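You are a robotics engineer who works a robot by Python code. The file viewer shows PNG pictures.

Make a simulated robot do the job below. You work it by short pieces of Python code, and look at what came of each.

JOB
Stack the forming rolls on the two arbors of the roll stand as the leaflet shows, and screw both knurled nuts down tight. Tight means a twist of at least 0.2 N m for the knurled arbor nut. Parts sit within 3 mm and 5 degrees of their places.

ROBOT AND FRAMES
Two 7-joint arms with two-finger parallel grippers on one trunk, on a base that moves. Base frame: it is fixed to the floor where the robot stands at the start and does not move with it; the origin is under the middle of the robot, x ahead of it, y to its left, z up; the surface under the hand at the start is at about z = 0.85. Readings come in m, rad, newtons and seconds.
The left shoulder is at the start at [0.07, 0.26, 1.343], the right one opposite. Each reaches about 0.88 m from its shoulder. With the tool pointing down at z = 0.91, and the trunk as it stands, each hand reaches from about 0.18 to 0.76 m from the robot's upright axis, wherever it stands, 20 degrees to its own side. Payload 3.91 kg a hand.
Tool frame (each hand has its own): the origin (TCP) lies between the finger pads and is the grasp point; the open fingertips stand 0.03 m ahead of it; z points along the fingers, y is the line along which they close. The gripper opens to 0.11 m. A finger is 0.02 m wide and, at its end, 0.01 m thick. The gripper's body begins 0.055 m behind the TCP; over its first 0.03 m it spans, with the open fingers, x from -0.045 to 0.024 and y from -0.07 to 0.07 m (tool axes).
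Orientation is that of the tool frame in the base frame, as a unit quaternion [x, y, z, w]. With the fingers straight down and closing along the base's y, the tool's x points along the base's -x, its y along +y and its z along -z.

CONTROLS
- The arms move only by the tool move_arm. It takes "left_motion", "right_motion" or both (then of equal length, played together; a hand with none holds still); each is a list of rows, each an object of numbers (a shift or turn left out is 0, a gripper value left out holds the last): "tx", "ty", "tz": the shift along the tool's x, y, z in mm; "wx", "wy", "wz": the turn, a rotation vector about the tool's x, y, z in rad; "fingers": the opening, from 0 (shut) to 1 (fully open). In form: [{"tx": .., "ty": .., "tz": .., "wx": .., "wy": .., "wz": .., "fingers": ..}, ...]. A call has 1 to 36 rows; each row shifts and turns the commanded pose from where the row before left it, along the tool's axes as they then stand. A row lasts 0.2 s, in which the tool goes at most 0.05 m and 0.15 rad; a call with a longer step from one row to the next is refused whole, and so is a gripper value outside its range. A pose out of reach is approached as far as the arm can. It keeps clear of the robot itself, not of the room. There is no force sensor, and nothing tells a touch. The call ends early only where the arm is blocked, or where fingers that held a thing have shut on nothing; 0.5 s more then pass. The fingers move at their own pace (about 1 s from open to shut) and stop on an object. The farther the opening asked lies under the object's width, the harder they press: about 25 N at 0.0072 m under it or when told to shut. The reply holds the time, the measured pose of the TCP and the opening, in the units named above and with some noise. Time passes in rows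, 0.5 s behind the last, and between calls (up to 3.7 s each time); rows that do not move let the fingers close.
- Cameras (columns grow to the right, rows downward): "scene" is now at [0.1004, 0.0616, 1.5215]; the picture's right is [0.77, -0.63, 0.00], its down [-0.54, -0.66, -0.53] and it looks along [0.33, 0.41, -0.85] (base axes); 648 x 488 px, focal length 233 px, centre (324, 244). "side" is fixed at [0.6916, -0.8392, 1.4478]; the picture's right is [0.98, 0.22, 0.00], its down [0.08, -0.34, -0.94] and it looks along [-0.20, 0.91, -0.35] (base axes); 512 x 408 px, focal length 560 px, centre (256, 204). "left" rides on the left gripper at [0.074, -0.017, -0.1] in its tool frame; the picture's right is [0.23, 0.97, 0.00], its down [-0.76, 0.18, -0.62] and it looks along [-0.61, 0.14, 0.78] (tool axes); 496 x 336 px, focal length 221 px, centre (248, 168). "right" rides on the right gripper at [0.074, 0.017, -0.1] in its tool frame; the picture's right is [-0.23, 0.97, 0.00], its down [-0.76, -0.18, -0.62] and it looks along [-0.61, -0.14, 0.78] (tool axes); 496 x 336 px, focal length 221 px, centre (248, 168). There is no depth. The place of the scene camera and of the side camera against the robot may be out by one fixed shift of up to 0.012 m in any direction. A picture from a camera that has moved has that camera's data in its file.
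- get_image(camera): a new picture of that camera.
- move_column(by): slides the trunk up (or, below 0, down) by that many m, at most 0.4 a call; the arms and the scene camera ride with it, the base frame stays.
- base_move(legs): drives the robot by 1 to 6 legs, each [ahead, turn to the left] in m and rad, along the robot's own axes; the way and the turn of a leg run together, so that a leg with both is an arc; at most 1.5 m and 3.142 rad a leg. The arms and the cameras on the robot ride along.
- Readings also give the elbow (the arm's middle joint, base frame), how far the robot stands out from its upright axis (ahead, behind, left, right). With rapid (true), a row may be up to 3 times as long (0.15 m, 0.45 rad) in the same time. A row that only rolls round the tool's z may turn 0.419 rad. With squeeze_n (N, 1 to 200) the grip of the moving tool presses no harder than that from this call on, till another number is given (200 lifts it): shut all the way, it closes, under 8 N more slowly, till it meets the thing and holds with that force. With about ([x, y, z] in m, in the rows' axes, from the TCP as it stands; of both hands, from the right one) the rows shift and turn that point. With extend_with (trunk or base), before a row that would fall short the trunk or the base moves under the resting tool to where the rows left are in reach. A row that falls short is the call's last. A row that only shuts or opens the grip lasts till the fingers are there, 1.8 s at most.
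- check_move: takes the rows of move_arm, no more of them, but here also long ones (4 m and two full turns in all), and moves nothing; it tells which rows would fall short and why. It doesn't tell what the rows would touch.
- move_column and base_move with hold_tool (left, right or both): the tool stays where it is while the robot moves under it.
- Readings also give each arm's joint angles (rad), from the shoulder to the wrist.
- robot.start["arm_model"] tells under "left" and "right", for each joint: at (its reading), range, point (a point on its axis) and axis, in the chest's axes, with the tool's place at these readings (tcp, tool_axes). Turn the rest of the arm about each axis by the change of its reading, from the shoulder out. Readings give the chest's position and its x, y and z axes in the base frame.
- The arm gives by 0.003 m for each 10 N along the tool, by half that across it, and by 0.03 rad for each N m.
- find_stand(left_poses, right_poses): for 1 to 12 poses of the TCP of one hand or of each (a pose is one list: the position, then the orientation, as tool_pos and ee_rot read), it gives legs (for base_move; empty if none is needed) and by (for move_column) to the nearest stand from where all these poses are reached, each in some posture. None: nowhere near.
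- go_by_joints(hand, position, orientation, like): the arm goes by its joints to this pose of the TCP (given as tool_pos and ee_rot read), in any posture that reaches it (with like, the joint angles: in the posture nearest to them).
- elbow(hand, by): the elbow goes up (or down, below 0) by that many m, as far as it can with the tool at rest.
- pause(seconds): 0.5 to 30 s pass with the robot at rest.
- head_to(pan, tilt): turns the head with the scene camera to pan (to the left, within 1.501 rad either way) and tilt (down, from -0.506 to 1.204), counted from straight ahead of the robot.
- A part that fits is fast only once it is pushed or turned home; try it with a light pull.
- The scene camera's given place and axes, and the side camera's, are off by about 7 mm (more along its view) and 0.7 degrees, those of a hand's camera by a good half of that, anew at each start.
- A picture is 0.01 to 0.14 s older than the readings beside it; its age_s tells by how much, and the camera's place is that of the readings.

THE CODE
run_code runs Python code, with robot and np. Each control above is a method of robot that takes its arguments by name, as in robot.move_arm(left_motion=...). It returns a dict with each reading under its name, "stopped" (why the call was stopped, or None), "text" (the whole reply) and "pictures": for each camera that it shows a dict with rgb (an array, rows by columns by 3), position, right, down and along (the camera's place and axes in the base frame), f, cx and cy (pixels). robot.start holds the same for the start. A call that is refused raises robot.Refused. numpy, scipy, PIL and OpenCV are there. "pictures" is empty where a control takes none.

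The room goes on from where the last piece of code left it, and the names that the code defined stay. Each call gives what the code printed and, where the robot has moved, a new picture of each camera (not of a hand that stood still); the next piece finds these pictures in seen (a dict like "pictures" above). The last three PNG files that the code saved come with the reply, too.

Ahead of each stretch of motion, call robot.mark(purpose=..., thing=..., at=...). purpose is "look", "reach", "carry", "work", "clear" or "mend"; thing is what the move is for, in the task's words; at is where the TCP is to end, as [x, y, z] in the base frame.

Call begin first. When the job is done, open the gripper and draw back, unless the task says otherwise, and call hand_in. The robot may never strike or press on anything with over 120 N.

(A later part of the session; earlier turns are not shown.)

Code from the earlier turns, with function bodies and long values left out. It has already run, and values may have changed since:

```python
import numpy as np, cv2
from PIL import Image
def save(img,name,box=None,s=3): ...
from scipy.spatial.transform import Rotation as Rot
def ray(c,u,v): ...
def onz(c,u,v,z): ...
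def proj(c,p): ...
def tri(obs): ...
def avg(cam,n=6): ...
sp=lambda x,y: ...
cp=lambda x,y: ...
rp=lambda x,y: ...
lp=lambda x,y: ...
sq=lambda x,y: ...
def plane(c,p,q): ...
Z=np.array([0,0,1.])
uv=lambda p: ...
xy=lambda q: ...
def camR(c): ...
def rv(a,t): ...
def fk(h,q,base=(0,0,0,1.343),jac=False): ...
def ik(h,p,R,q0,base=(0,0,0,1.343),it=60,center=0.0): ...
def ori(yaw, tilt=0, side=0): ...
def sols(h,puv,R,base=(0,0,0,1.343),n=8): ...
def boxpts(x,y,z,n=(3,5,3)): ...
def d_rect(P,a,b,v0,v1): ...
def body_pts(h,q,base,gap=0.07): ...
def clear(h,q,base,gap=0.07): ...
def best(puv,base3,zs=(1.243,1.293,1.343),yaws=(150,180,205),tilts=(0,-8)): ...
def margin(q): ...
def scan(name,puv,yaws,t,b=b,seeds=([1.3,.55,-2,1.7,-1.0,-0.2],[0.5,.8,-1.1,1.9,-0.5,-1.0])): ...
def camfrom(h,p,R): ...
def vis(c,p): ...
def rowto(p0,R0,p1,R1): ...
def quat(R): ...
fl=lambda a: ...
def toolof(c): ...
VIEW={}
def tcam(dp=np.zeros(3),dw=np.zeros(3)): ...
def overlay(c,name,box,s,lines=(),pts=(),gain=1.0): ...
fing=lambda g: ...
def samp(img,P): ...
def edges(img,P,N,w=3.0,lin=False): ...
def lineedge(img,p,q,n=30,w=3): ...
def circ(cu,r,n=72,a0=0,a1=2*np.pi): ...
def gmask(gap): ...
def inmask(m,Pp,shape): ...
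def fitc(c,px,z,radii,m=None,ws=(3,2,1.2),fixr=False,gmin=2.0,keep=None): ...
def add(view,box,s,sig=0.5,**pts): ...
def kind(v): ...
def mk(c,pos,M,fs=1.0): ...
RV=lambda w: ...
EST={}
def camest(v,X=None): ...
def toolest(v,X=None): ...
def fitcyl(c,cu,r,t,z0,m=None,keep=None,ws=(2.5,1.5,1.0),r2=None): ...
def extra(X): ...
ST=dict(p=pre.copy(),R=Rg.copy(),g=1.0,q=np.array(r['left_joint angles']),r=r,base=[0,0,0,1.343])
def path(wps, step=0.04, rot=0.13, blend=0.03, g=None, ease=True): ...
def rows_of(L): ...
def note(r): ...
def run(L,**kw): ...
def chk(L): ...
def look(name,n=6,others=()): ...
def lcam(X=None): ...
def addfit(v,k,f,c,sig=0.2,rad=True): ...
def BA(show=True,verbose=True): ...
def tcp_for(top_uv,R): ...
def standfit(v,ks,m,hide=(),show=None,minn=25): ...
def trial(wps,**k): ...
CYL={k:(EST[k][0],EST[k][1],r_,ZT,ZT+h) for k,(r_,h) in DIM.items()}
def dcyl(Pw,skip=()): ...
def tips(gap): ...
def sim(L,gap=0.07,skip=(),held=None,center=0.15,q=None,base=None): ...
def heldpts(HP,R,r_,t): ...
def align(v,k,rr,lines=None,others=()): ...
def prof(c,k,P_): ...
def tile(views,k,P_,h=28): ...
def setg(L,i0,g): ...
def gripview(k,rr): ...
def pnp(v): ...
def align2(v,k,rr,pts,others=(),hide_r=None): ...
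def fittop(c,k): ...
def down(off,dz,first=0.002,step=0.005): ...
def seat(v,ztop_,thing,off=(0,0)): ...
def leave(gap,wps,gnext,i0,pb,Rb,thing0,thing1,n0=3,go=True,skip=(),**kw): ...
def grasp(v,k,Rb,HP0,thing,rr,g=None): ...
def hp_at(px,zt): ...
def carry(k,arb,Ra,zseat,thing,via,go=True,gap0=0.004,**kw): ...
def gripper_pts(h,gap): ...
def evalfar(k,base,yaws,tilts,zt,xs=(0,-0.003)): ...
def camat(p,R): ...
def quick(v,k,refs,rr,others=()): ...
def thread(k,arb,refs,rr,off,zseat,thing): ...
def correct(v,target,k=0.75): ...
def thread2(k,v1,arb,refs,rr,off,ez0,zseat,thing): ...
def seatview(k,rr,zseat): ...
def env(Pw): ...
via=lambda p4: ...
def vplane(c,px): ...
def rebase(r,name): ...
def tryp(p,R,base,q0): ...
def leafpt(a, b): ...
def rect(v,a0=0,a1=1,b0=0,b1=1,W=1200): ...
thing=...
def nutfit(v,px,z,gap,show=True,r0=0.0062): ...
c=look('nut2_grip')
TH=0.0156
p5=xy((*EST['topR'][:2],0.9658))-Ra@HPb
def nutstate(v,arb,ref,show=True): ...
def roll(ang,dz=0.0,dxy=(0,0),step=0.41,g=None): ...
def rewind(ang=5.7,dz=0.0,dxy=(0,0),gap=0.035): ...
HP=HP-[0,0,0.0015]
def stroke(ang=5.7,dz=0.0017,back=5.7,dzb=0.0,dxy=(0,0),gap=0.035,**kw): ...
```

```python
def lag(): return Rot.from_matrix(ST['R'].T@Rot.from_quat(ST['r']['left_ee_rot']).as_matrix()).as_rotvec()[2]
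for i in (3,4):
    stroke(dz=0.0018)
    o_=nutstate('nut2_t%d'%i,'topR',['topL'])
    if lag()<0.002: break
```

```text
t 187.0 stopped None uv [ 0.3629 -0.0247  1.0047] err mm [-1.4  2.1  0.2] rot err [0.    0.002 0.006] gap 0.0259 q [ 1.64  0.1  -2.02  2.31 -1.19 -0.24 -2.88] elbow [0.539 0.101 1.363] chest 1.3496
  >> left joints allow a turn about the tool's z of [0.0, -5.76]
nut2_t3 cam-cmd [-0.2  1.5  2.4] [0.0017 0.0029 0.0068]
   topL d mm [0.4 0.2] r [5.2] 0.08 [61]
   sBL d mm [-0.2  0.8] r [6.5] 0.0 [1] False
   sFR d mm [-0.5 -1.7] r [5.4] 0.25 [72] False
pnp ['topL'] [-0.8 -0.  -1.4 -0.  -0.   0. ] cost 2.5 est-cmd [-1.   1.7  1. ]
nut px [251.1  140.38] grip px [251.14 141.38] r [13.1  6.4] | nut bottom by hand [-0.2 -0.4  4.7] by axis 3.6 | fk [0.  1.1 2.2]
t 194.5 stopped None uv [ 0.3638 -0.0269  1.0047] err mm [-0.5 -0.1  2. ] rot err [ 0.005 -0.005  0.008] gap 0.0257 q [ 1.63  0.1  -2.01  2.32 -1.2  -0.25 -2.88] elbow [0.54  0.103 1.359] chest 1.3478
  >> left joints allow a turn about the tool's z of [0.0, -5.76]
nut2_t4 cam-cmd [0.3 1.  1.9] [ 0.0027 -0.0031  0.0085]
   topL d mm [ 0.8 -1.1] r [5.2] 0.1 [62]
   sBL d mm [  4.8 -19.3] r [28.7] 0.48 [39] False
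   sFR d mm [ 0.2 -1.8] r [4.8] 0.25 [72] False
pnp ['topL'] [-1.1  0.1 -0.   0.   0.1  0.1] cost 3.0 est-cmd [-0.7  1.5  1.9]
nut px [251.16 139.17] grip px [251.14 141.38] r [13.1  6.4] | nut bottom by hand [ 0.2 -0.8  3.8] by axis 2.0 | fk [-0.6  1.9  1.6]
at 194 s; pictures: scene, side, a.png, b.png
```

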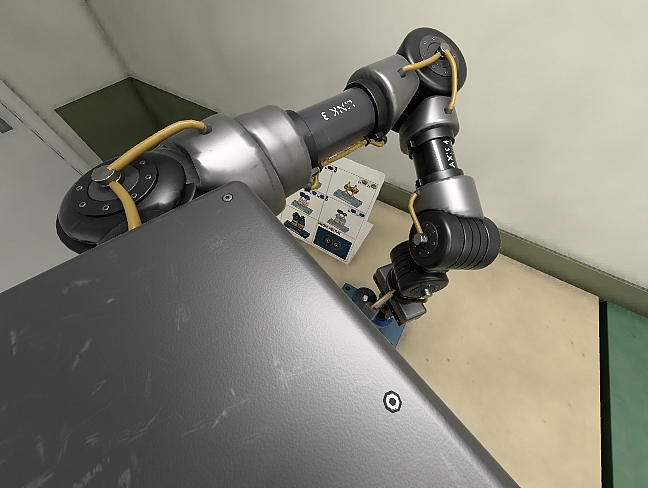

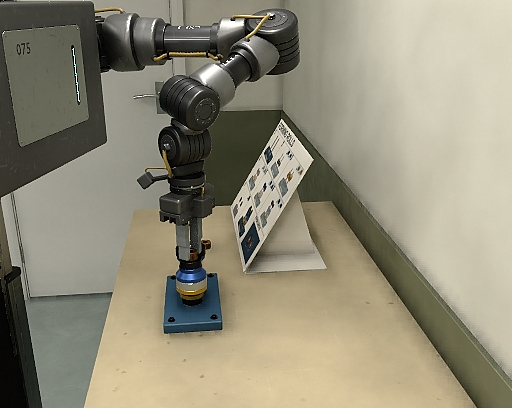

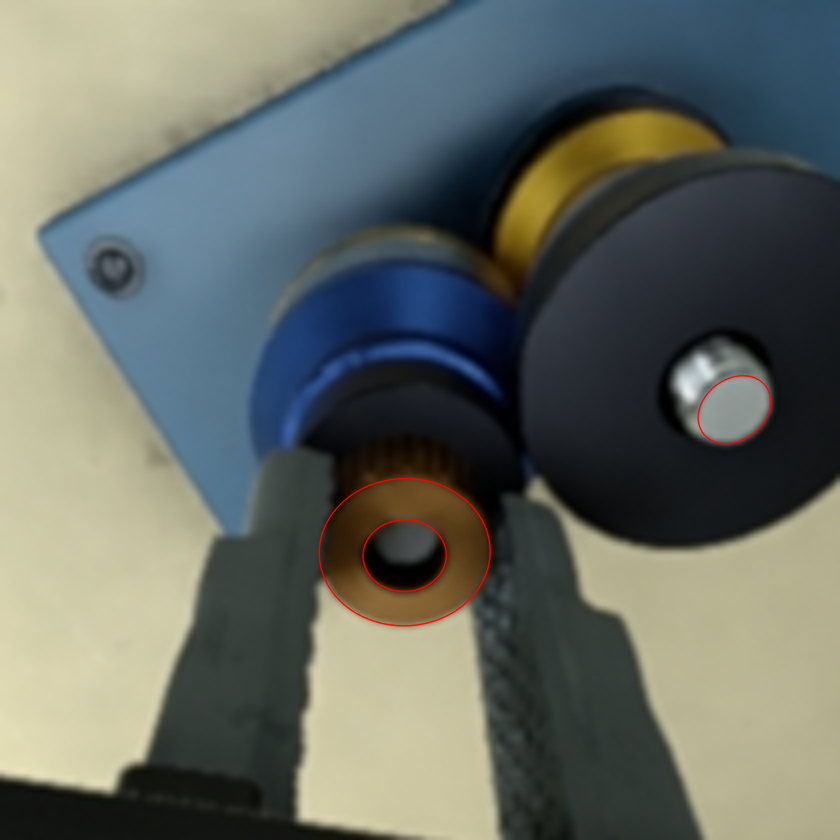

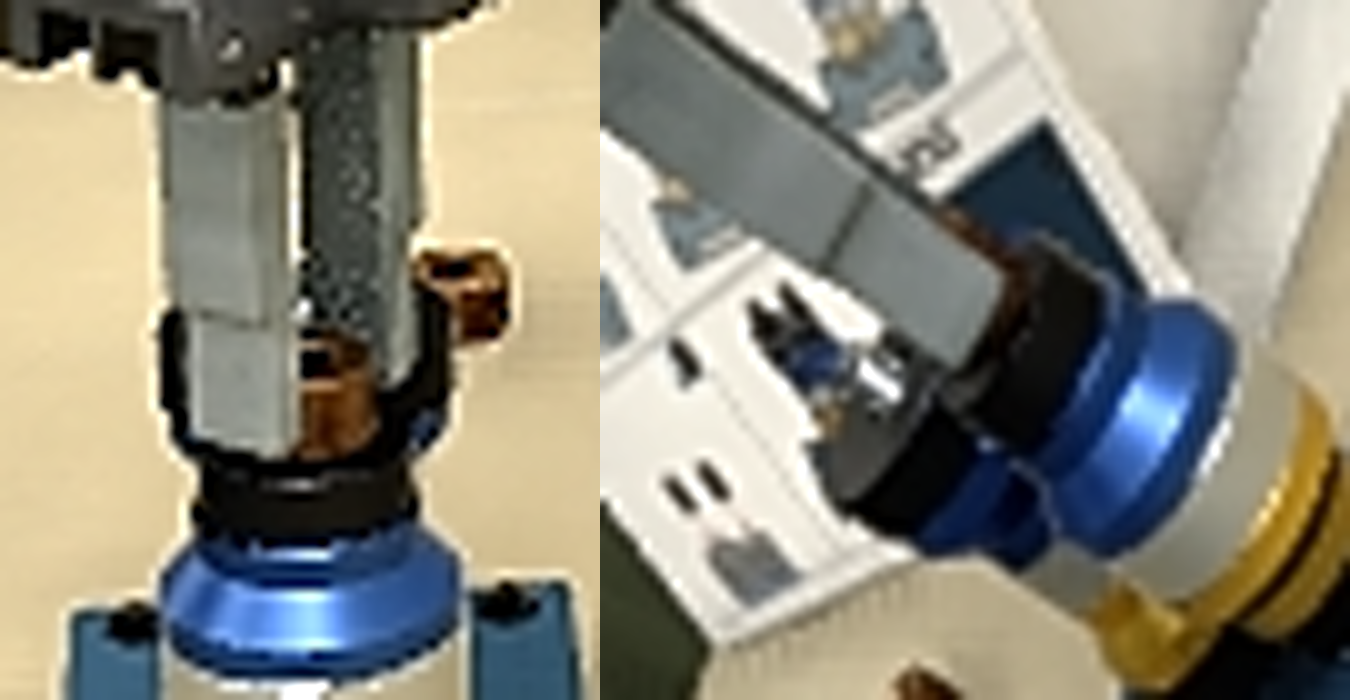

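```python
def regrip(v,back=5.7,dzb=0.0,dxy=(0,0),**kw):
    L=rewind(back,dzb,dxy);run(L+[(*L[-1][:2],0.0)],**kw);look(v)
def strip(vs,name='c.png'):
    Image.fromarray(np.hstack([overlay(VIEW[v],None,(222,88,280,165),8,gain=2.2) for v in vs])).save(name)
regrip('nut2_g5',dzb=0.001)
run(roll(5.7,0.0016))
o_=nutstate('nut2_t5','topR',['topL']);strip(['nut2_g5','nut2_t5'])
```

```text
t 199.2 stopped None uv [ 0.3634 -0.0235  1.0019] err mm [-0.9  3.3  0.2] rot err [-0.002  0.001  0.003] gap 0.0261 q [ 1.64  0.09 -2.04  2.31 -1.18 -0.25  2.83] elbow [0.535 0.096 1.361] chest 1.3496
  >> left joints allow a turn about the tool's z of [5.76, -0.175]
nut2_g5 cam-cmd [0.2 2.1 1.3] [-0.0031  0.0022  0.0041]
t 203.0 stopped None uv [ 0.3641 -0.0255  1.0021] err mm [-0.2  1.3  2. ] rot err [-0.    -0.002  0.   ] gap 0.0259 q [ 1.64  0.1  -2.02  2.31 -1.19 -0.25 -2.87] elbow [0.538 0.1   1.358] chest 1.3465
  >> left joints allow a turn about the tool's z of [0.0, -5.76]
nut2_t5 cam-cmd [0.3 1.7 2.4] [ 0.0005 -0.0027  0.0008]
   topL d mm [ 0.6 -0.1] r [5.2] 0.09 [62]
   sBL d mm [ 0. -0.] r [6.5] 0.0 [0] False
   sFR d mm [ 0.2 -0.3] r [4.8] 0.18 [72] False
pnp ['topL'] [-0.6 -0.3 -0.4 -0.   0.   0.1] cost 0.6 est-cmd [-0.3  1.6  2. ]
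nut px [251.26 140.18] grip px [251.14 141.38] r [13.2  6.4] | nut bottom by hand [ 0.6 -0.6  1.4] by axis 1.2 | fk [0.  1.1 2.4]
at 203 s; pictures: scene, side, a.png, b.png, c.png
```

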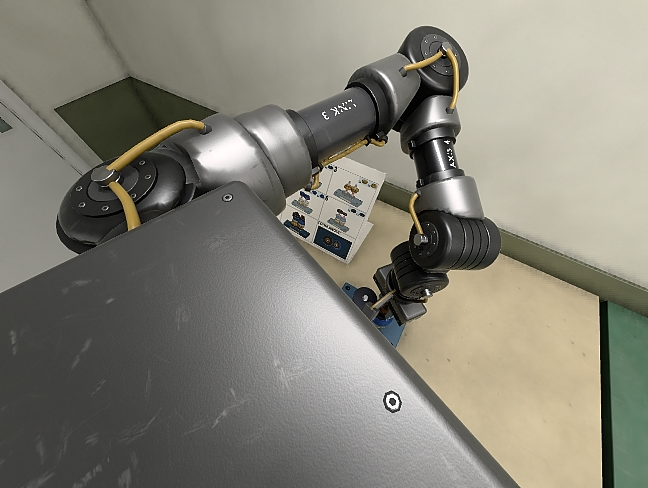

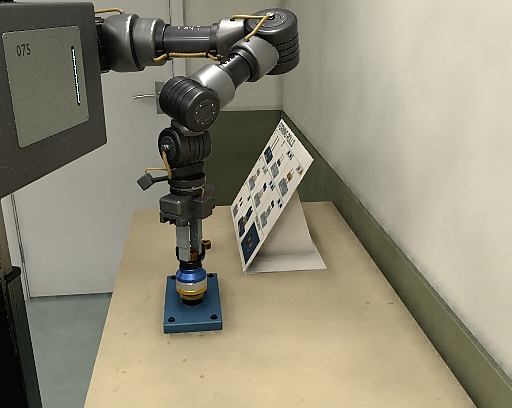

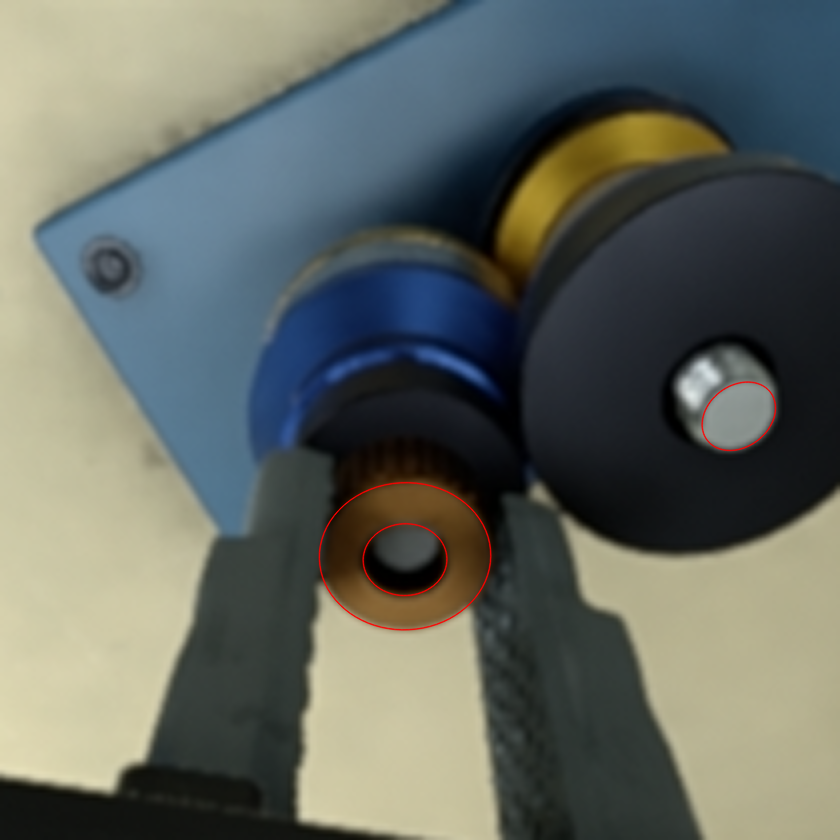

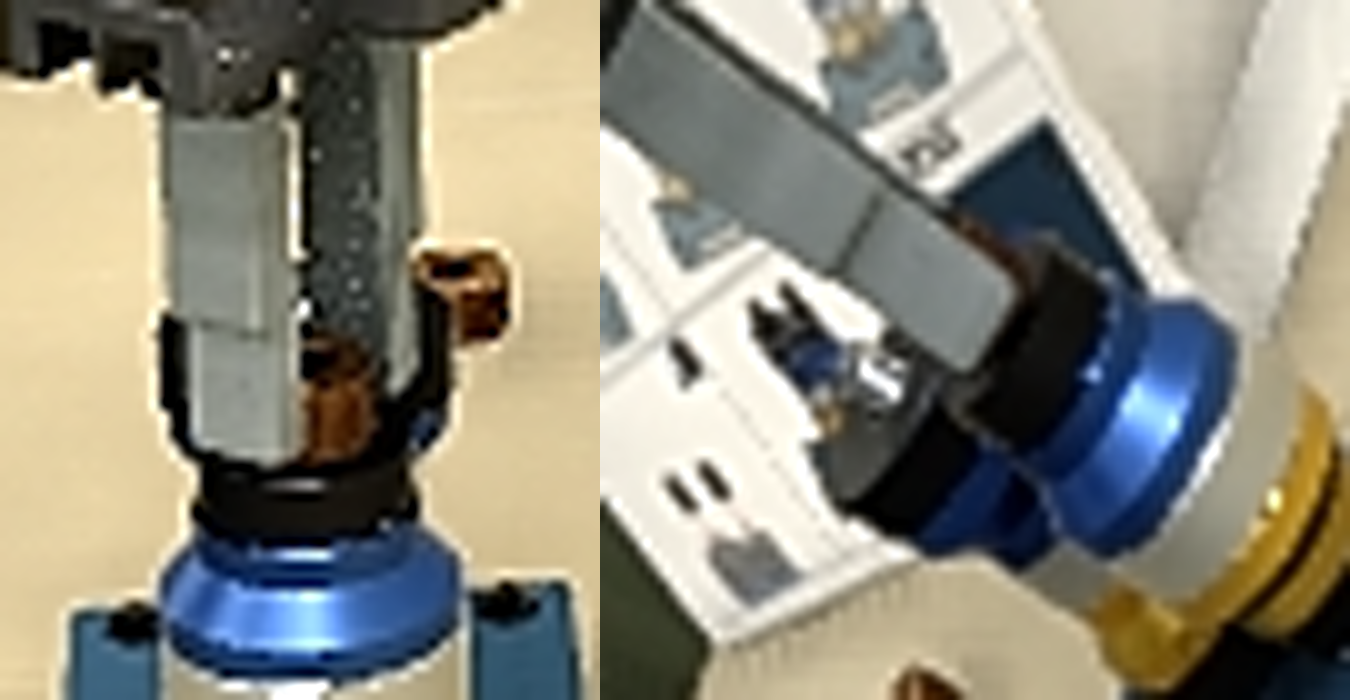

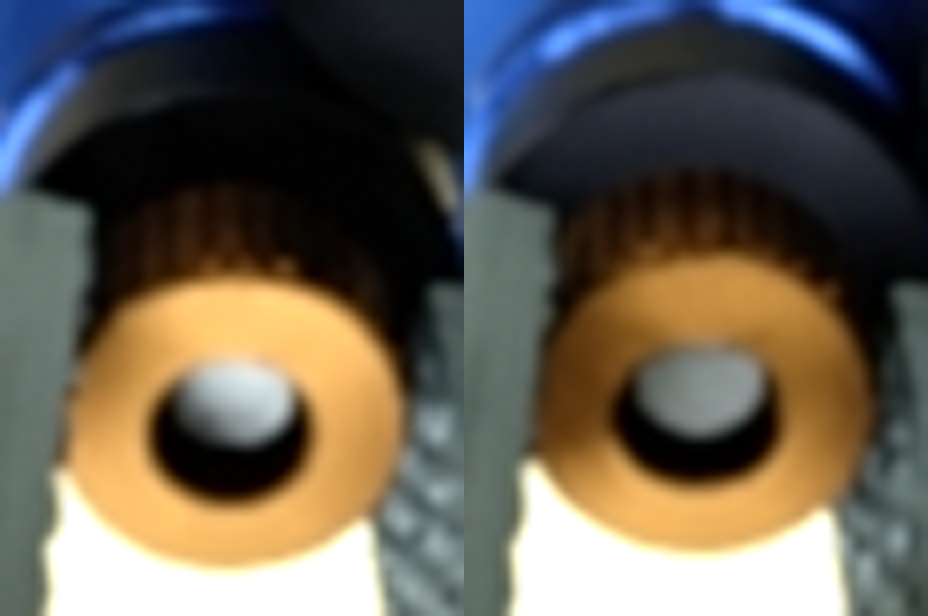

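```python
def studdepth(v,arb):
    c=camest(v);p,R=toolest(v);m=gmask(VIEW[v]['gapv']);z=p[2]-0.0205
    f=fitc(c,(251.1,140.5),z,(0.0131,0.0063),m,keep=lambda Pp,i:(Pp[:,1]>145) if i==0 else (Pp[:,1]>139))
    best=None
    for dy in (-8,-6,-4,-3):
        g=fitc(c,f['px']+[0,dy],EST[arb][2],(0.0052,),None,ws=(2,1.5,1),fixr=True,keep=lambda Pp,i:Pp[:,1]>Pp[:,1].mean()+2.0)
        sc=np.mean(g['D'][0][3][g['D'][0][2]])-g['rms']
        if g['px'][1]<f['px'][1]-1.5 and (best is None or sc>best[0]): best=(sc,g)
    g=best[1];dpx=f['px'][1]-g['px'][1]
    k=np.linalg.norm(proj(c,xy(EST[arb]+[0,0,0.005]))-proj(c,xy(EST[arb])))/5
    print(v,'nut px',f['px'].round(2),'stud px',g['px'].round(2),'depth mm',round(dpx/k,2));return dpx/k
for v in ['nut2_t2','nut2_t3','nut2_t4','nut2_g5','nut2_t5']:
    try: studdepth(v,'topR')
    except Exception as e: print(v,e)
strip(['nut2_t2','nut2_t3','nut2_t4','nut2_t5'])
for v in ['nut2_t1','nut2_t2','nut2_t3','nut2_t4','nut2_t5']: print(v,VIEW[v]['q'],Rot.from_matrix(VIEW[v]['cmd'][1].T@fk('left',VIEW[v]['q'],ST['base'])[1]).as_rotvec())
```

```text
numpy/_core/fromnumeric.py:3860: RuntimeWarning: Mean of empty slice.
  return _methods._mean(a, axis=axis, dtype=dtype,
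numpy/_core/_methods.py:144: RuntimeWarning: invalid value encountered in scalar divide
  ret = ret.dtype.type(ret / rcount)
nut2_t2 nut px [251.06 140.45] stud px [251.37 132.44] depth mm 10.12
nut2_t3 nut px [251.09 140.43] stud px [251.52 133.67] depth mm 8.48
nut2_t4 nut px [251.13 139.28] stud px [251.42 133.98] depth mm 6.53
nut2_g5 nut px [250.8 142.6] stud px [251.52 136.71] depth mm 7.11
nut2_t5 nut px [251.34 140.01] stud px [251.5  135.51] depth mm 5.39
nut2_t1 [ 1.644  0.103 -2.002  2.321 -1.204 -0.229 -2.873] [-0.0004 -0.0008  0.0132]
nut2_t2 [ 1.639  0.106 -2.007  2.32  -1.199 -0.239 -2.878] [ 0.0041 -0.0028  0.0128]
nut2_t3 [ 1.641  0.101 -2.018  2.313 -1.19  -0.237 -2.876] [0.0002 0.0012 0.0066]
nut2_t4 [ 1.632  0.105 -2.011  2.318 -1.201 -0.246 -2.876] [ 0.0023 -0.0026  0.0102]
nut2_t5 [ 1.637  0.101 -2.019  2.314 -1.192 -0.246 -2.869] [ 0.0012 -0.0034  0.0009]
at 203 s; pictures: c.png
```

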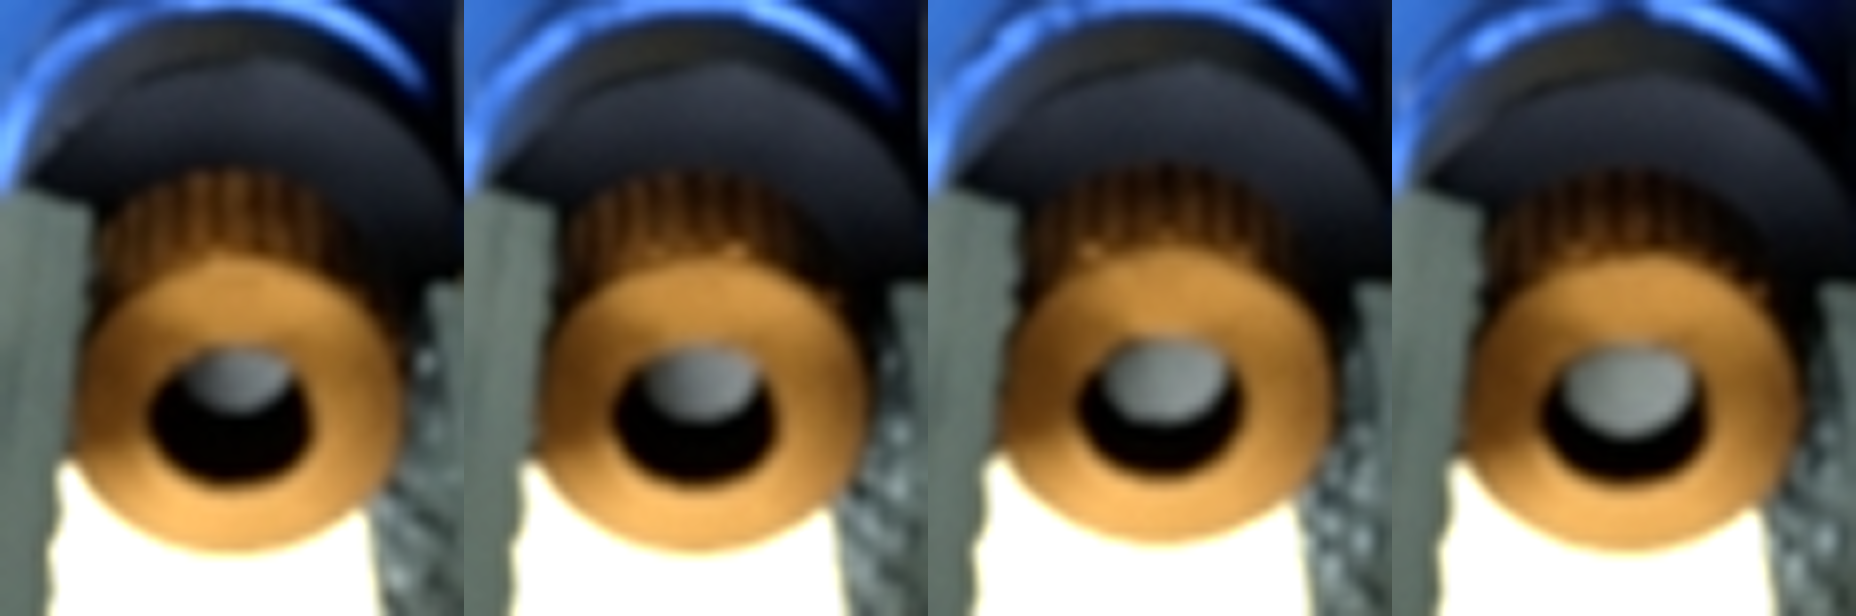

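```python
regrip('nut2_g6',back=2.4,dzb=0.0003)
run(roll(1.2,0.0003,step=0.3))
o_=nutstate('nut2_t6','topR',['topL']);strip(['nut2_t5','nut2_g6','nut2_t6'])
for v in ['nut2_g6','nut2_t6']: studdepth(v,'topR')
```

```text
t 205.8 stopped None uv [ 0.363  -0.0232  1.0008] err mm [-1.3  3.7  1. ] rot err [ 0.002 -0.004  0.003] gap 0.026 q [ 1.63  0.1  -2.03  2.31 -1.19 -0.25 -0.48] elbow [0.541 0.1   1.361] chest 1.3495
  >> left joints allow a turn about the tool's z of [2.443, -3.491]
nut2_g6 cam-cmd [-0.7  3.8  1.2] [ 0.0014 -0.0025  0.0052]
t 207.1 stopped None uv [ 0.364  -0.0246  1.0003] err mm [-0.3  2.2  0.8] rot err [ 0.002 -0.004  0.004] gap 0.0256 q [ 1.65  0.1  -2.02  2.32 -1.19 -0.24 -1.66] elbow [0.539 0.098 1.355] chest 1.3441
  >> left joints allow a turn about the tool's z of [1.222, -4.538]
nut2_t6 cam-cmd [-0.3  2.9  2. ] [ 0.0004 -0.0029  0.0027]
   sFL d mm [-0.2  0.5] r [6.5] 0.06 [72] True
   sBR d mm [-0.3  0.5] r [6.8] 0.05 [72] True
pnp ['sFL', 'sBR'] [ 0.4 -0.5 -0.7 -0.1 -0.2 -0. ] cost 1.0 est-cmd [-0.1  2.3  1.3]
nut px [251.09 141.77] grip px [251.14 141.38] r [13.3  6.4] | nut bottom by hand [0.7 0.5 0.1] by axis 1.9 | fk [-0.3  1.8  2.8]
nut2_g6 nut px [251.79 139.89] stud px [251.63 135.54] depth mm 5.19
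nut2_t6 nut px [251.11 141.31] stud px [251.38 136.39] depth mm 5.83
at 207 s; pictures: scene, left, side, a.png, b.png, c.png
```

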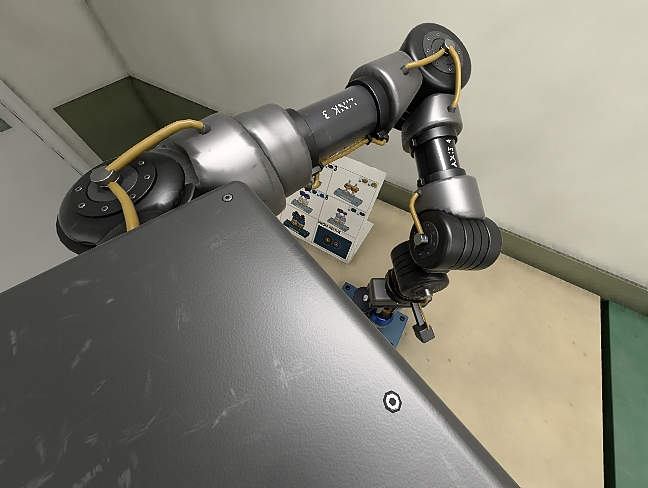

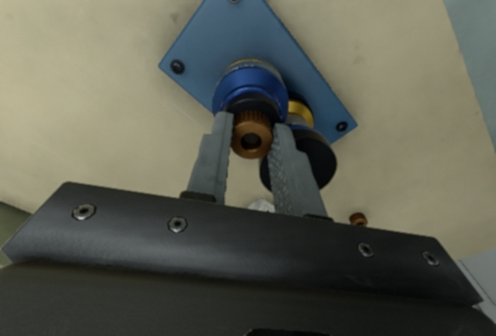

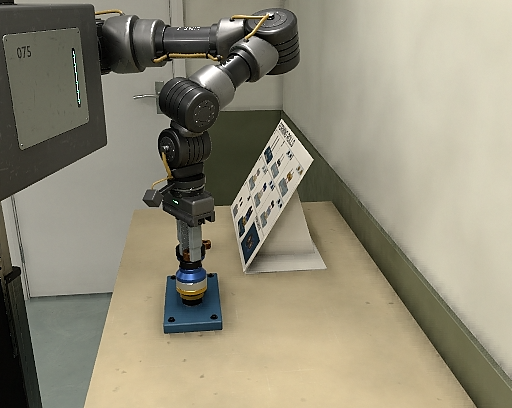

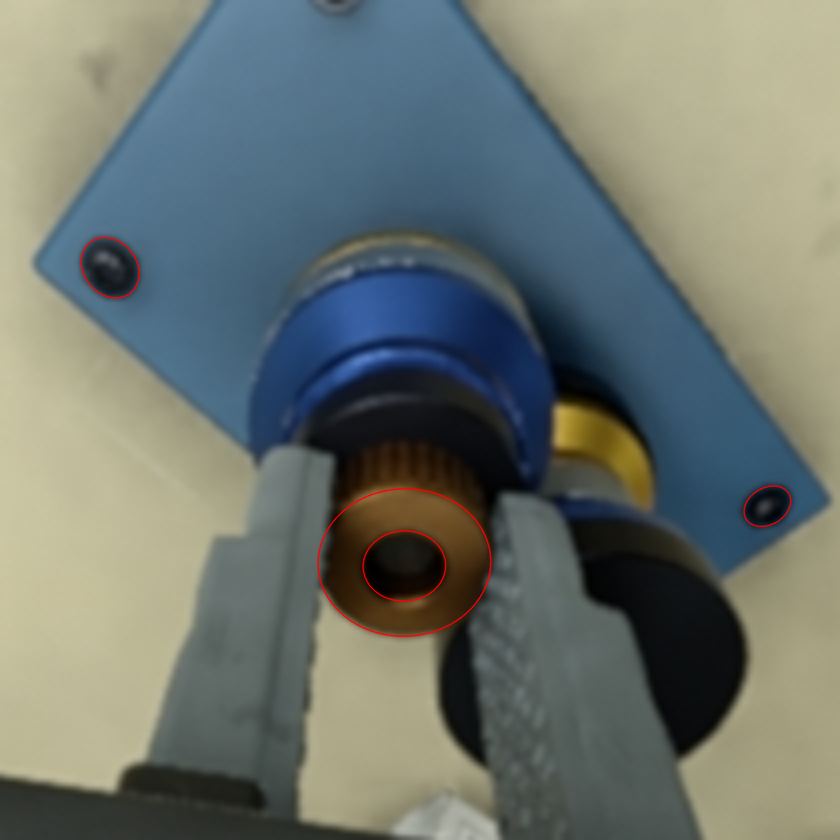

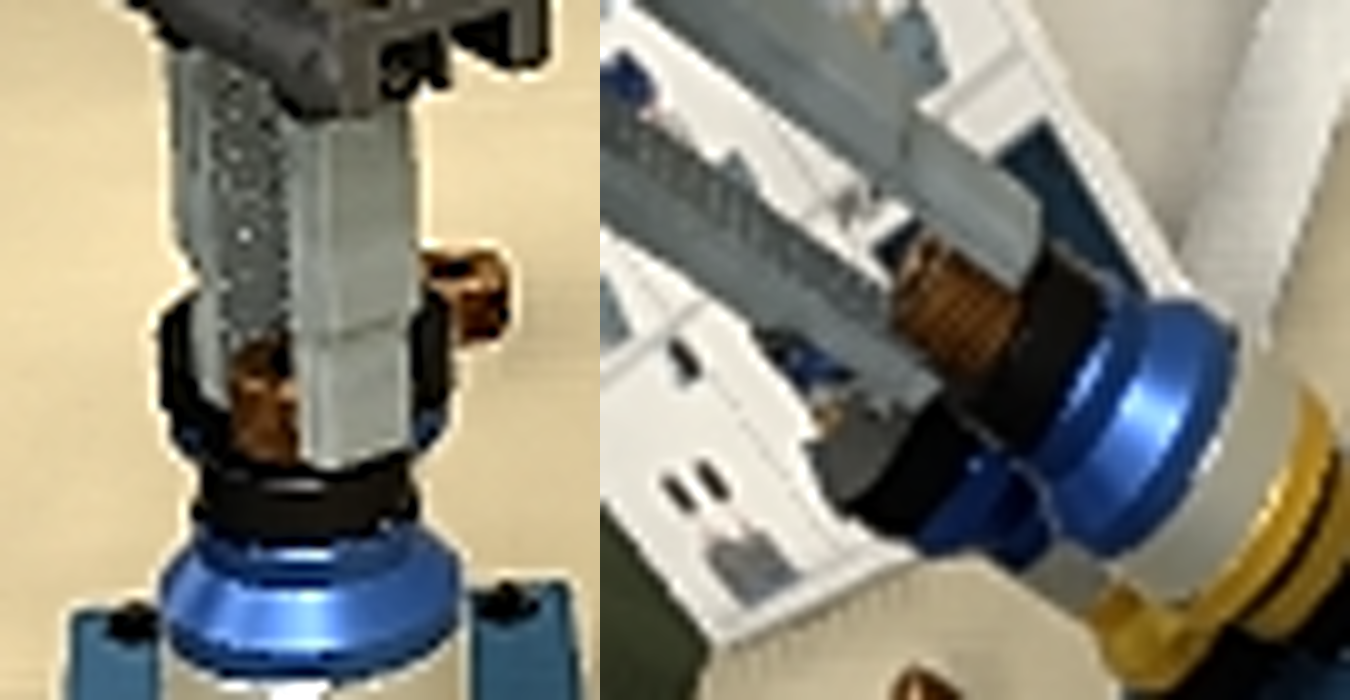

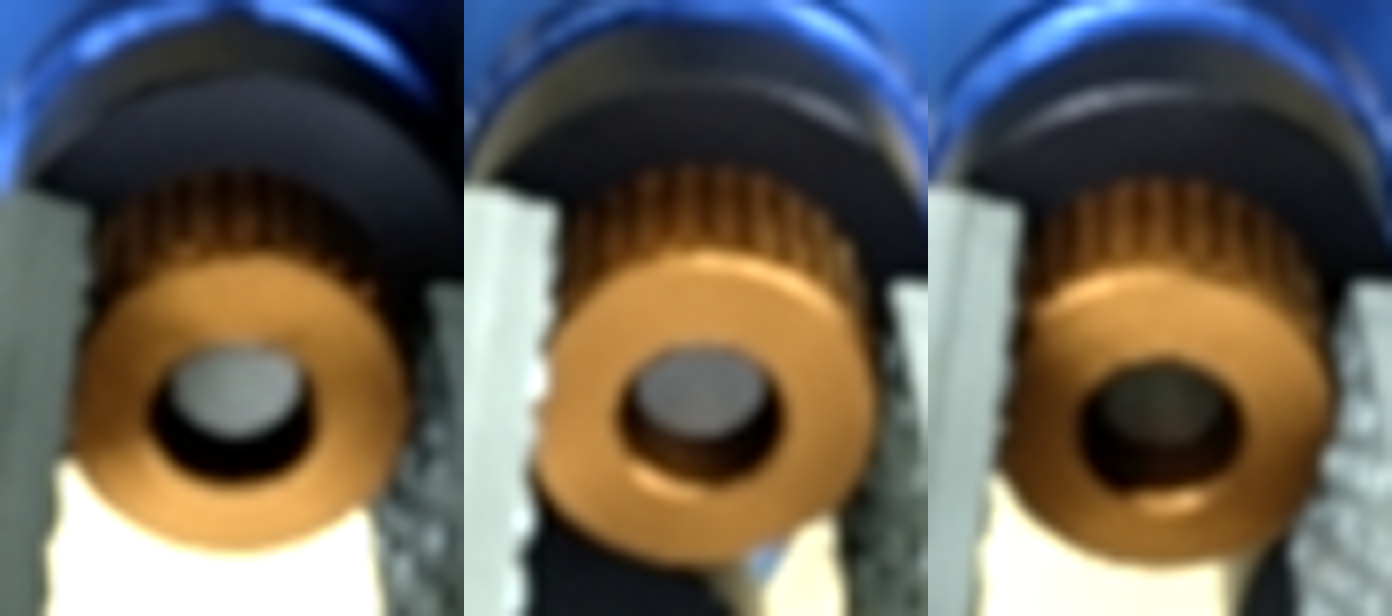

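```python
from scipy.ndimage import map_coordinates,gaussian_filter1d
def ribs(v,N=None):
    c=camest(v);p,R=toolest(v);m=gmask(VIEW[v]['gapv']);z=p[2]-0.0205
    f=fitc(c,(251.1,140.5),z,(0.0131,0.0063),m,keep=lambda Pp,i:(Pp[:,1]>145) if i==0 else (Pp[:,1]>0))
    a=np.radians(np.linspace(-38,38,305));ex=R[:,0]*[1,1,0];ex/=np.linalg.norm(ex);ey=np.cross(-Z,ex);I=0
    for dz in np.linspace(0.003,0.012,10):
        px=proj(c,xy(f['cu'])-dz*Z+0.0133*(np.outer(np.cos(a),ex)+np.outer(np.sin(a),ey)))
        I=I+map_coordinates(c['rgb'][...,0].astype(float),[px[:,1]-0.5,px[:,0]-0.5],order=3)
    I=np.log(I+20);I=(I-gaussian_filter1d(I,20))*np.hanning(len(a))
    Ns=np.arange(24,52);A=np.array([np.sum(I*np.exp(1j*n*a)) for n in Ns]);n0=Ns[abs(A).argmax()];N=N or n0
    ph=np.angle(A[list(Ns).index(N)]);yaw=np.arctan2(ex[1],ex[0])
    print(v,'N',n0,'amp',abs(A).max().round(1),'phase in hand',round(np.degrees(ph)),'phase in room',round(np.degrees(ph-N*yaw)%360));return ph
for v in ['nut2_grip','nut2_above','nut2_on','nut2_t1','nut2_r1','nut2_t2','nut2_t3','nut2_t4','nut2_g5','nut2_t5','nut2_g6','nut2_t6']: ribs(v,36)
```

```text
nut2_grip N 29 amp 6.4 phase in hand -93 phase in room 129
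nut2_above N 29 amp 6.5 phase in hand -39 phase in room 14
nut2_on N 30 amp 2.9 phase in hand -52 phase in room 8
nut2_t1 N 29 amp 5.8 phase in hand -97 phase in room 204
nut2_r1 N 29 amp 8.2 phase in hand 14 phase in room 60
nut2_t2 N 28 amp 7.1 phase in hand 35 phase in room 329
nut2_t3 N 28 amp 4.8 phase in hand 69 phase in room 356
nut2_t4 N 29 amp 6.8 phase in hand -105 phase in room 185
nut2_g5 N 24 amp 4.3 phase in hand -101 phase in room 304
nut2_t5 N 30 amp 6.5 phase in hand 52 phase in room 327
nut2_g6 N 28 amp 7.6 phase in hand -158 phase in room 215
nut2_t6 N 28 amp 6.8 phase in hand -32 phase in room 292
at 207 s; pictures: none, as the robot has not moved
```

```python
for N in (28,29,30):
    print('N',N)
    for v in ['nut2_t1','nut2_r1','nut2_t4','nut2_g5','nut2_t5','nut2_g6','nut2_t6']: ribs(v,N)
```

```text
N 28
nut2_t1 N 29 amp 5.8 phase in hand -80 phase in room 73
nut2_r1 N 29 amp 8.2 phase in hand 18 phase in room 14
nut2_t4 N 29 amp 6.8 phase in hand -121 phase in room 24
nut2_g5 N 24 amp 4.3 phase in hand -158 phase in room 197
nut2_t5 N 30 amp 6.5 phase in hand 71 phase in room 204
nut2_g6 N 28 amp 7.6 phase in hand -151 phase in room 100
nut2_t6 N 28 amp 6.8 phase in hand -19 phase in room 353
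N 29
nut2_t1 N 29 amp 5.8 phase in hand -81 phase in room 271
nut2_r1 N 29 amp 8.2 phase in hand 17 phase in room 244
nut2_t4 N 29 amp 6.8 phase in hand -122 phase in room 222
nut2_g5 N 24 amp 4.3 phase in hand -122 phase in room 104
nut2_t5 N 30 amp 6.5 phase in hand 62 phase in room 33
nut2_g6 N 28 amp 7.6 phase in hand -151 phase in room 159
nut2_t6 N 28 amp 6.8 phase in hand -20 phase in room 121
N 30
nut2_t1 N 29 amp 5.8 phase in hand -82 phase in room 109
nut2_r1 N 29 amp 8.2 phase in hand 16 phase in room 114
nut2_t4 N 29 amp 6.8 phase in hand -123 phase in room 59
nut2_g5 N 24 amp 4.3 phase in hand -109 phase in room 348
nut2_t5 N 30 amp 6.5 phase in hand 56 phase in room 225
nut2_g6 N 28 amp 7.6 phase in hand -152 phase in room 219
nut2_t6 N 28 amp 6.8 phase in hand -21 phase in room 248
at 207 s; pictures: none, as the robot has not moved
```

```python
p0=uv(ST['p']);R0=ST['R']
robot.mark(purpose='clear',thing=thing,at=fl(ST['p']+0.03*Z))
run([(ST['p'],ST['R'],0.04/0.11)]);look('nut2_open',others=('side','right'));ribs('nut2_open',30)
print(VIEW['nut2_t6']['q'],VIEW['nut2_open']['q'])
def yawin(v):
    c=camest(v);m=gmask(VIEW[v]['gapv']);P=[]
    for k in ('sFL','sBR'):
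        f=fitc(c,proj(c,xy(EST[k])),EST[k][2],(0.0065,),m);o,d=ray(lcam(),*f['px']);P.append(o+d*(0.132-o[2])/d[2])
    d=P[1]-P[0];return np.arctan2(d[1],d[0])
print('spring back',yawin('nut2_t6')-yawin('nut2_open'))
CYL['nut2']=(*EST['topR'][:2],0.0135,0.966,0.982)
print('yaw now',np.degrees(np.arctan2(uv(R0[:,0])[1],uv(R0[:,0])[0])),ST['base'])
qa=[1.03,1.22,-1.84,2.27,-1.03,-0.62,1.23]
for yw in range(-180,181,30):
    q0=np.array(qa);q0[6]=np.clip(1.23+np.radians(yw-90),-2.9,2.9)
    q,ok=ik('left',xy((.3974,.279,0.885)),ori(yw,0),q0,ST['base'],it=60,center=0.15);print(yw,ok,q.round(2),clear('left',q,ST['base'],0.044).round(3))
```

```text
t 207.8 stopped None uv [ 0.3632 -0.0247  1.001 ] err mm [-1.1  2.1  1.5] rot err [ 0.002 -0.004  0.004] gap 0.0407 q [ 1.65  0.1  -2.02  2.32 -1.19 -0.24 -1.66] elbow [0.539 0.102 1.356] chest 1.3433
  >> left joints allow a turn about the tool's z of [1.222, -4.538]
nut2_open cam-cmd [-0.9  3.   1.5] [ 0.0023 -0.0024  0.0048]
nut2_open N 28 amp 5.9 phase in hand -30 phase in room 243
[ 1.648  0.096 -2.023  2.32  -1.187 -0.241 -1.663] [ 1.646  0.096 -2.025  2.321 -1.187 -0.243 -1.662]
spring back 0.0007640443695657861
yaw now -147.83100780887048 [0.029, 0, 0, 1.3433]
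-180 False [ 1.08  1.21 -1.91  2.26 -1.   -0.62 -2.97] [0.061 0.346 0.129 0.314]
-150 True [ 0.94  1.22 -1.72  2.26 -1.07 -0.62 -2.96] [0.061 0.346 0.129 0.314]
-120 True [ 0.93  1.22 -1.72  2.26 -1.07 -0.62 -2.44] [0.053 0.335 0.129 0.314]
-90 True [ 0.93  1.22 -1.71  2.26 -1.07 -0.62 -1.92] [0.054 0.338 0.129 0.314]
-60 True [ 0.93  1.22 -1.71  2.26 -1.08 -0.62 -1.39] [0.053 0.324 0.129 0.314]
-30 True [ 0.93  1.22 -1.71  2.26 -1.08 -0.62 -0.87] [0.056 0.301 0.129 0.314]
0 True [ 0.93  1.22 -1.71  2.26 -1.08 -0.62 -0.35] [0.055 0.3   0.129 0.314]
30 True [ 0.93  1.22 -1.71  2.26 -1.08 -0.62  0.18] [0.061 0.32  0.129 0.314]
60 True [ 0.93  1.22 -1.71  2.26 -1.08 -0.62  0.7 ] [0.053 0.333 0.129 0.314]
90 True [ 0.93  1.22 -1.71  2.26 -1.08 -0.62  1.22] [0.054 0.338 0.129 0.314]
120 True [ 0.93  1.22 -1.71  2.26 -1.08 -0.62  1.75] [0.053 0.335 0.129 0.314]
150 True [ 0.92  1.22 -1.7   2.26 -1.08 -0.62  2.27] [0.061 0.346 0.129 0.314]
180 True [ 0.92  1.22 -1.7   2.26 -1.08 -0.62  2.79] [0.076 0.351 0.129 0.314]
at 208 s; pictures: scene, left, side
```

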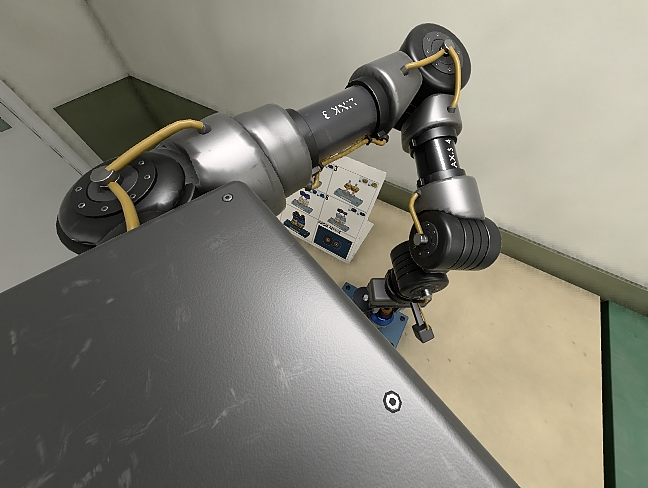

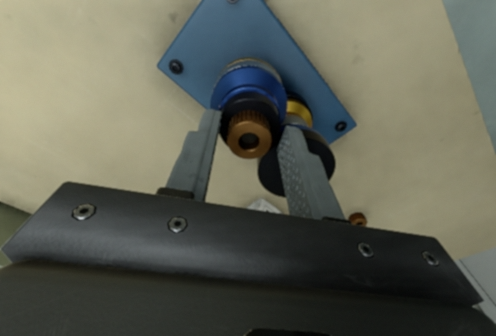

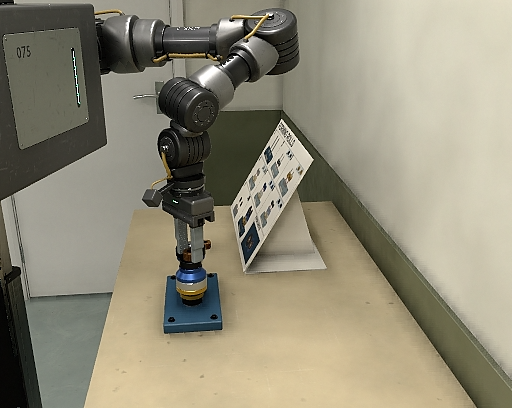

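```python
Rb=ori(20,0);HP0=np.array([0,0,0.0200]);pb=xy(EST['nut1'])-Rb@HP0
W=[(xy((p0[0],p0[1],1.026)),ori(-140,0)),(xy((0.435,0.02,1.018)),ori(-100,0)),(xy((0.44,0.17,0.955)),ori(-30,0)),(pb+xy((0.002,-0.003,0.03)),Rb)]
L=setg(path(W,rot=0.3,blend=0.025),2,0.044);q1=sim(L+[(pb,Rb,None)],0.04);print(chk(L+[(pb,Rb,None)]),len(L))
sv=(ST['p'],ST['R']);ST['p'],ST['R']=pb,Rb
Ra=ori(108,0);p4=xy((*EST['topL'][:2],EST['topL'][2]+0.004+0.0356))
W2=[(pb+xy((0.008,-0.004,0.03)),ori(28,0)),(xy((0.44,0.17,0.96)),ori(65,0)),(xy((0.425,0.04,1.022)),ori(98,0)),(p4+0.005*Z,Ra),(p4,Ra)]
L2=path(W2,rot=0.3,blend=0.025);sim(L2,0.026,skip=('nut1',),held=heldpts(HP0,Rb,0.0134,TH),q=q1);ST['p'],ST['R']=sv
print(chk(L+[(pb,Rb,None)]+L2),len(L2))
```

```text
min grip-leaf, grip-wall, arm-leaf, arm-wall, margin, ok [0.051 0.268 0.129 0.186 0.148 1.   ] at [ 7  7 12  4  9  0] of 13 q end [ 1.28  1.17 -2.19  2.26 -0.88 -0.62  0.01] {'bs2': 0.021, 'bl1': 0.016, 'nut1': 0.008, 'nut2': 0.007, 'blueW': 0.025, 'arbL': 0.017, 'arbR': 0.014}
every row is in reach 12
min grip-leaf, grip-wall, arm-leaf, arm-wall, margin, ok [0.053 0.303 0.135 0.186 0.032 1.   ] at [ 3  4  0  7 10  0] of 11 q end [ 1.73  0.18 -2.11  2.48 -1.12 -0.29  2.84] {'bs2': 0.024, 'bl1': 0.015, 'arbL': 0.007}
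every row is in reach 11
at 208 s; pictures: scene, side
```

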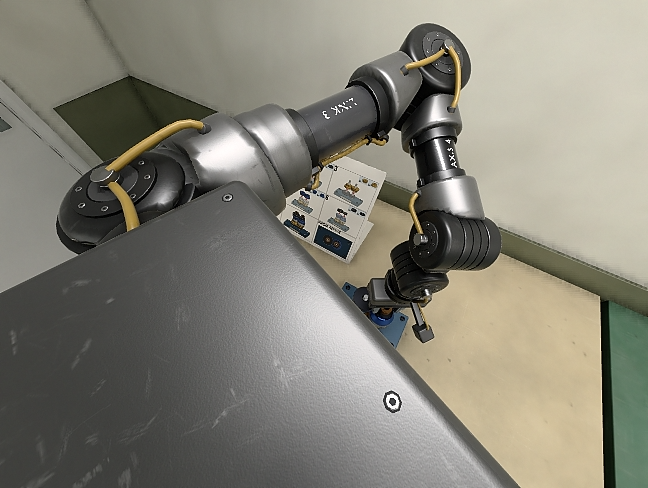

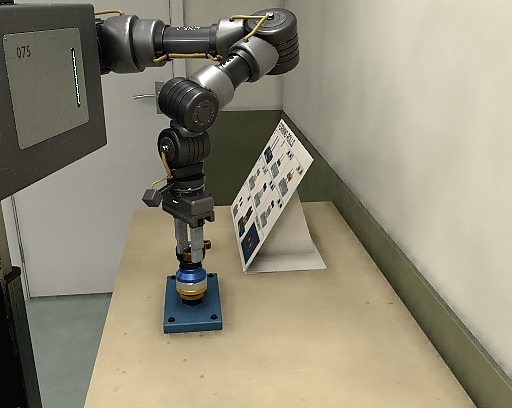

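```python
robot.mark(purpose='reach',thing=thing,at=fl(pb))
run(L)
c=look('nut1_pre',others=('side','right'));hp,f,f1=nutfit('nut1_pre',proj(c,xy(EST['nut1'])),EST['nut1'][2],0.0445)
Image.fromarray(np.hstack([overlay(VIEW['nut1_pre_side'],None,(160,225,220,295),10,gain=1.4),overlay(VIEW['nut1_pre_right'],None,(125,15,200,85),10,gain=1.4)])).save('b.png')
```

```text
Traceback (most recent call last):
  File "code119", line 2, in <module>
    run(L)
    ~~~^^^
  File "code21", line 88, in run
    r=robot.move_arm(left_motion=rows_of(L[i:i+36]),**kw);ST['p'],ST['R']=L[i:i+36][-1][:2];note(r)
Refused: row 2 steps farther than a row can; nothing moved
at 208 s; pictures: scene, side
```

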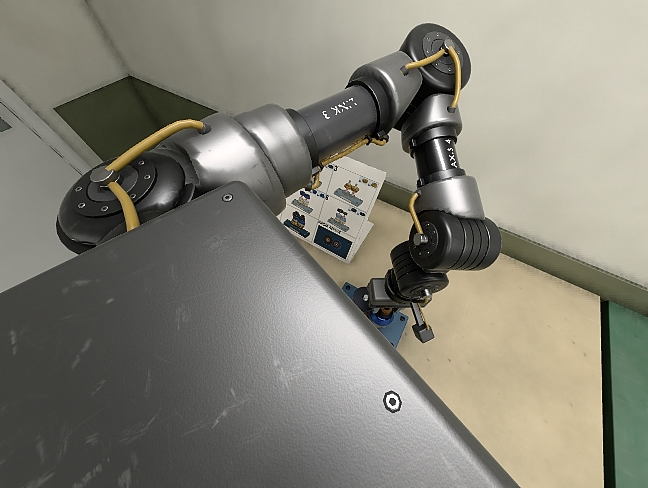

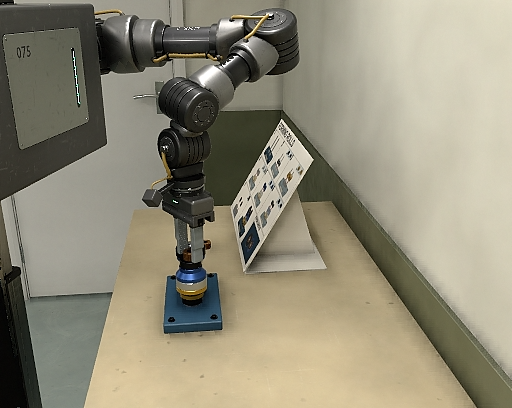

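```python
Rb=ori(-15,0);pb=xy(EST['nut1'])-Rb@HP0
W=[(xy((p0[0],p0[1],1.026)),ori(-136,0)),(xy((0.435,0.02,1.018)),ori(-108,0)),(xy((0.44,0.17,0.955)),ori(-58,0)),(pb+xy((0.002,-0.003,0.03)),ori(-20,0))]
L=setg(path(W,rot=0.145,blend=0.03),3,0.044);q1=sim(L+[(pb,Rb,None)],0.04);t=chk(L+[(pb,Rb,None)]);print(t,len(L))
if t=='every row is in reach':
    robot.mark(purpose='reach',thing=thing,at=fl(pb))
    run(L)
    c=look('nut1_pre',others=('side','right'));hp,f,f1=nutfit('nut1_pre',proj(c,xy(EST['nut1'])),EST['nut1'][2],0.0445)
    Image.fromarray(np.hstack([overlay(VIEW['nut1_pre_side'],None,(160,225,220,295),10,gain=1.4),overlay(VIEW['nut1_pre_right'],None,(125,15,200,85),10,gain=1.4)])).save('b.png')
```

```text
min grip-leaf, grip-wall, arm-leaf, arm-wall, margin, ok [0.045 0.287 0.129 0.186 0.147 1.   ] at [11 11 17  6 13  0] of 18 q end [ 1.26  1.18 -2.16  2.26 -0.89 -0.62 -0.6 ] {'bs2': 0.012, 'bl1': 0.012, 'nut1': 0.008, 'nut2': 0.005, 'arbL': 0.017, 'arbR': 0.01}
every row is in reach 17
t 211.6 stopped None uv [0.4028 0.2776 0.9164] err mm [3.4 1.6 1.2] rot err [-0.004  0.     0.003] gap 0.0438 q [ 1.33  1.2  -2.13  2.33 -1.   -0.58 -0.61] elbow [0.434 0.49  1.294] chest 1.3474
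  >> left joints allow a turn about the tool's z of [2.269, -3.491]
nut1_pre cam-cmd [2.2 2.  0.9] [-0.0013 -0.0001  0.0032]
nut [0.3982 0.2785 0.8652] [249.8989 122.8776] [250.079  122.9461] [0.0131 0.006 ] 0.16 in tool [-0.004   0.0007  0.051 ]
at 212 s; pictures: scene, left, side, a.png, b.png
```

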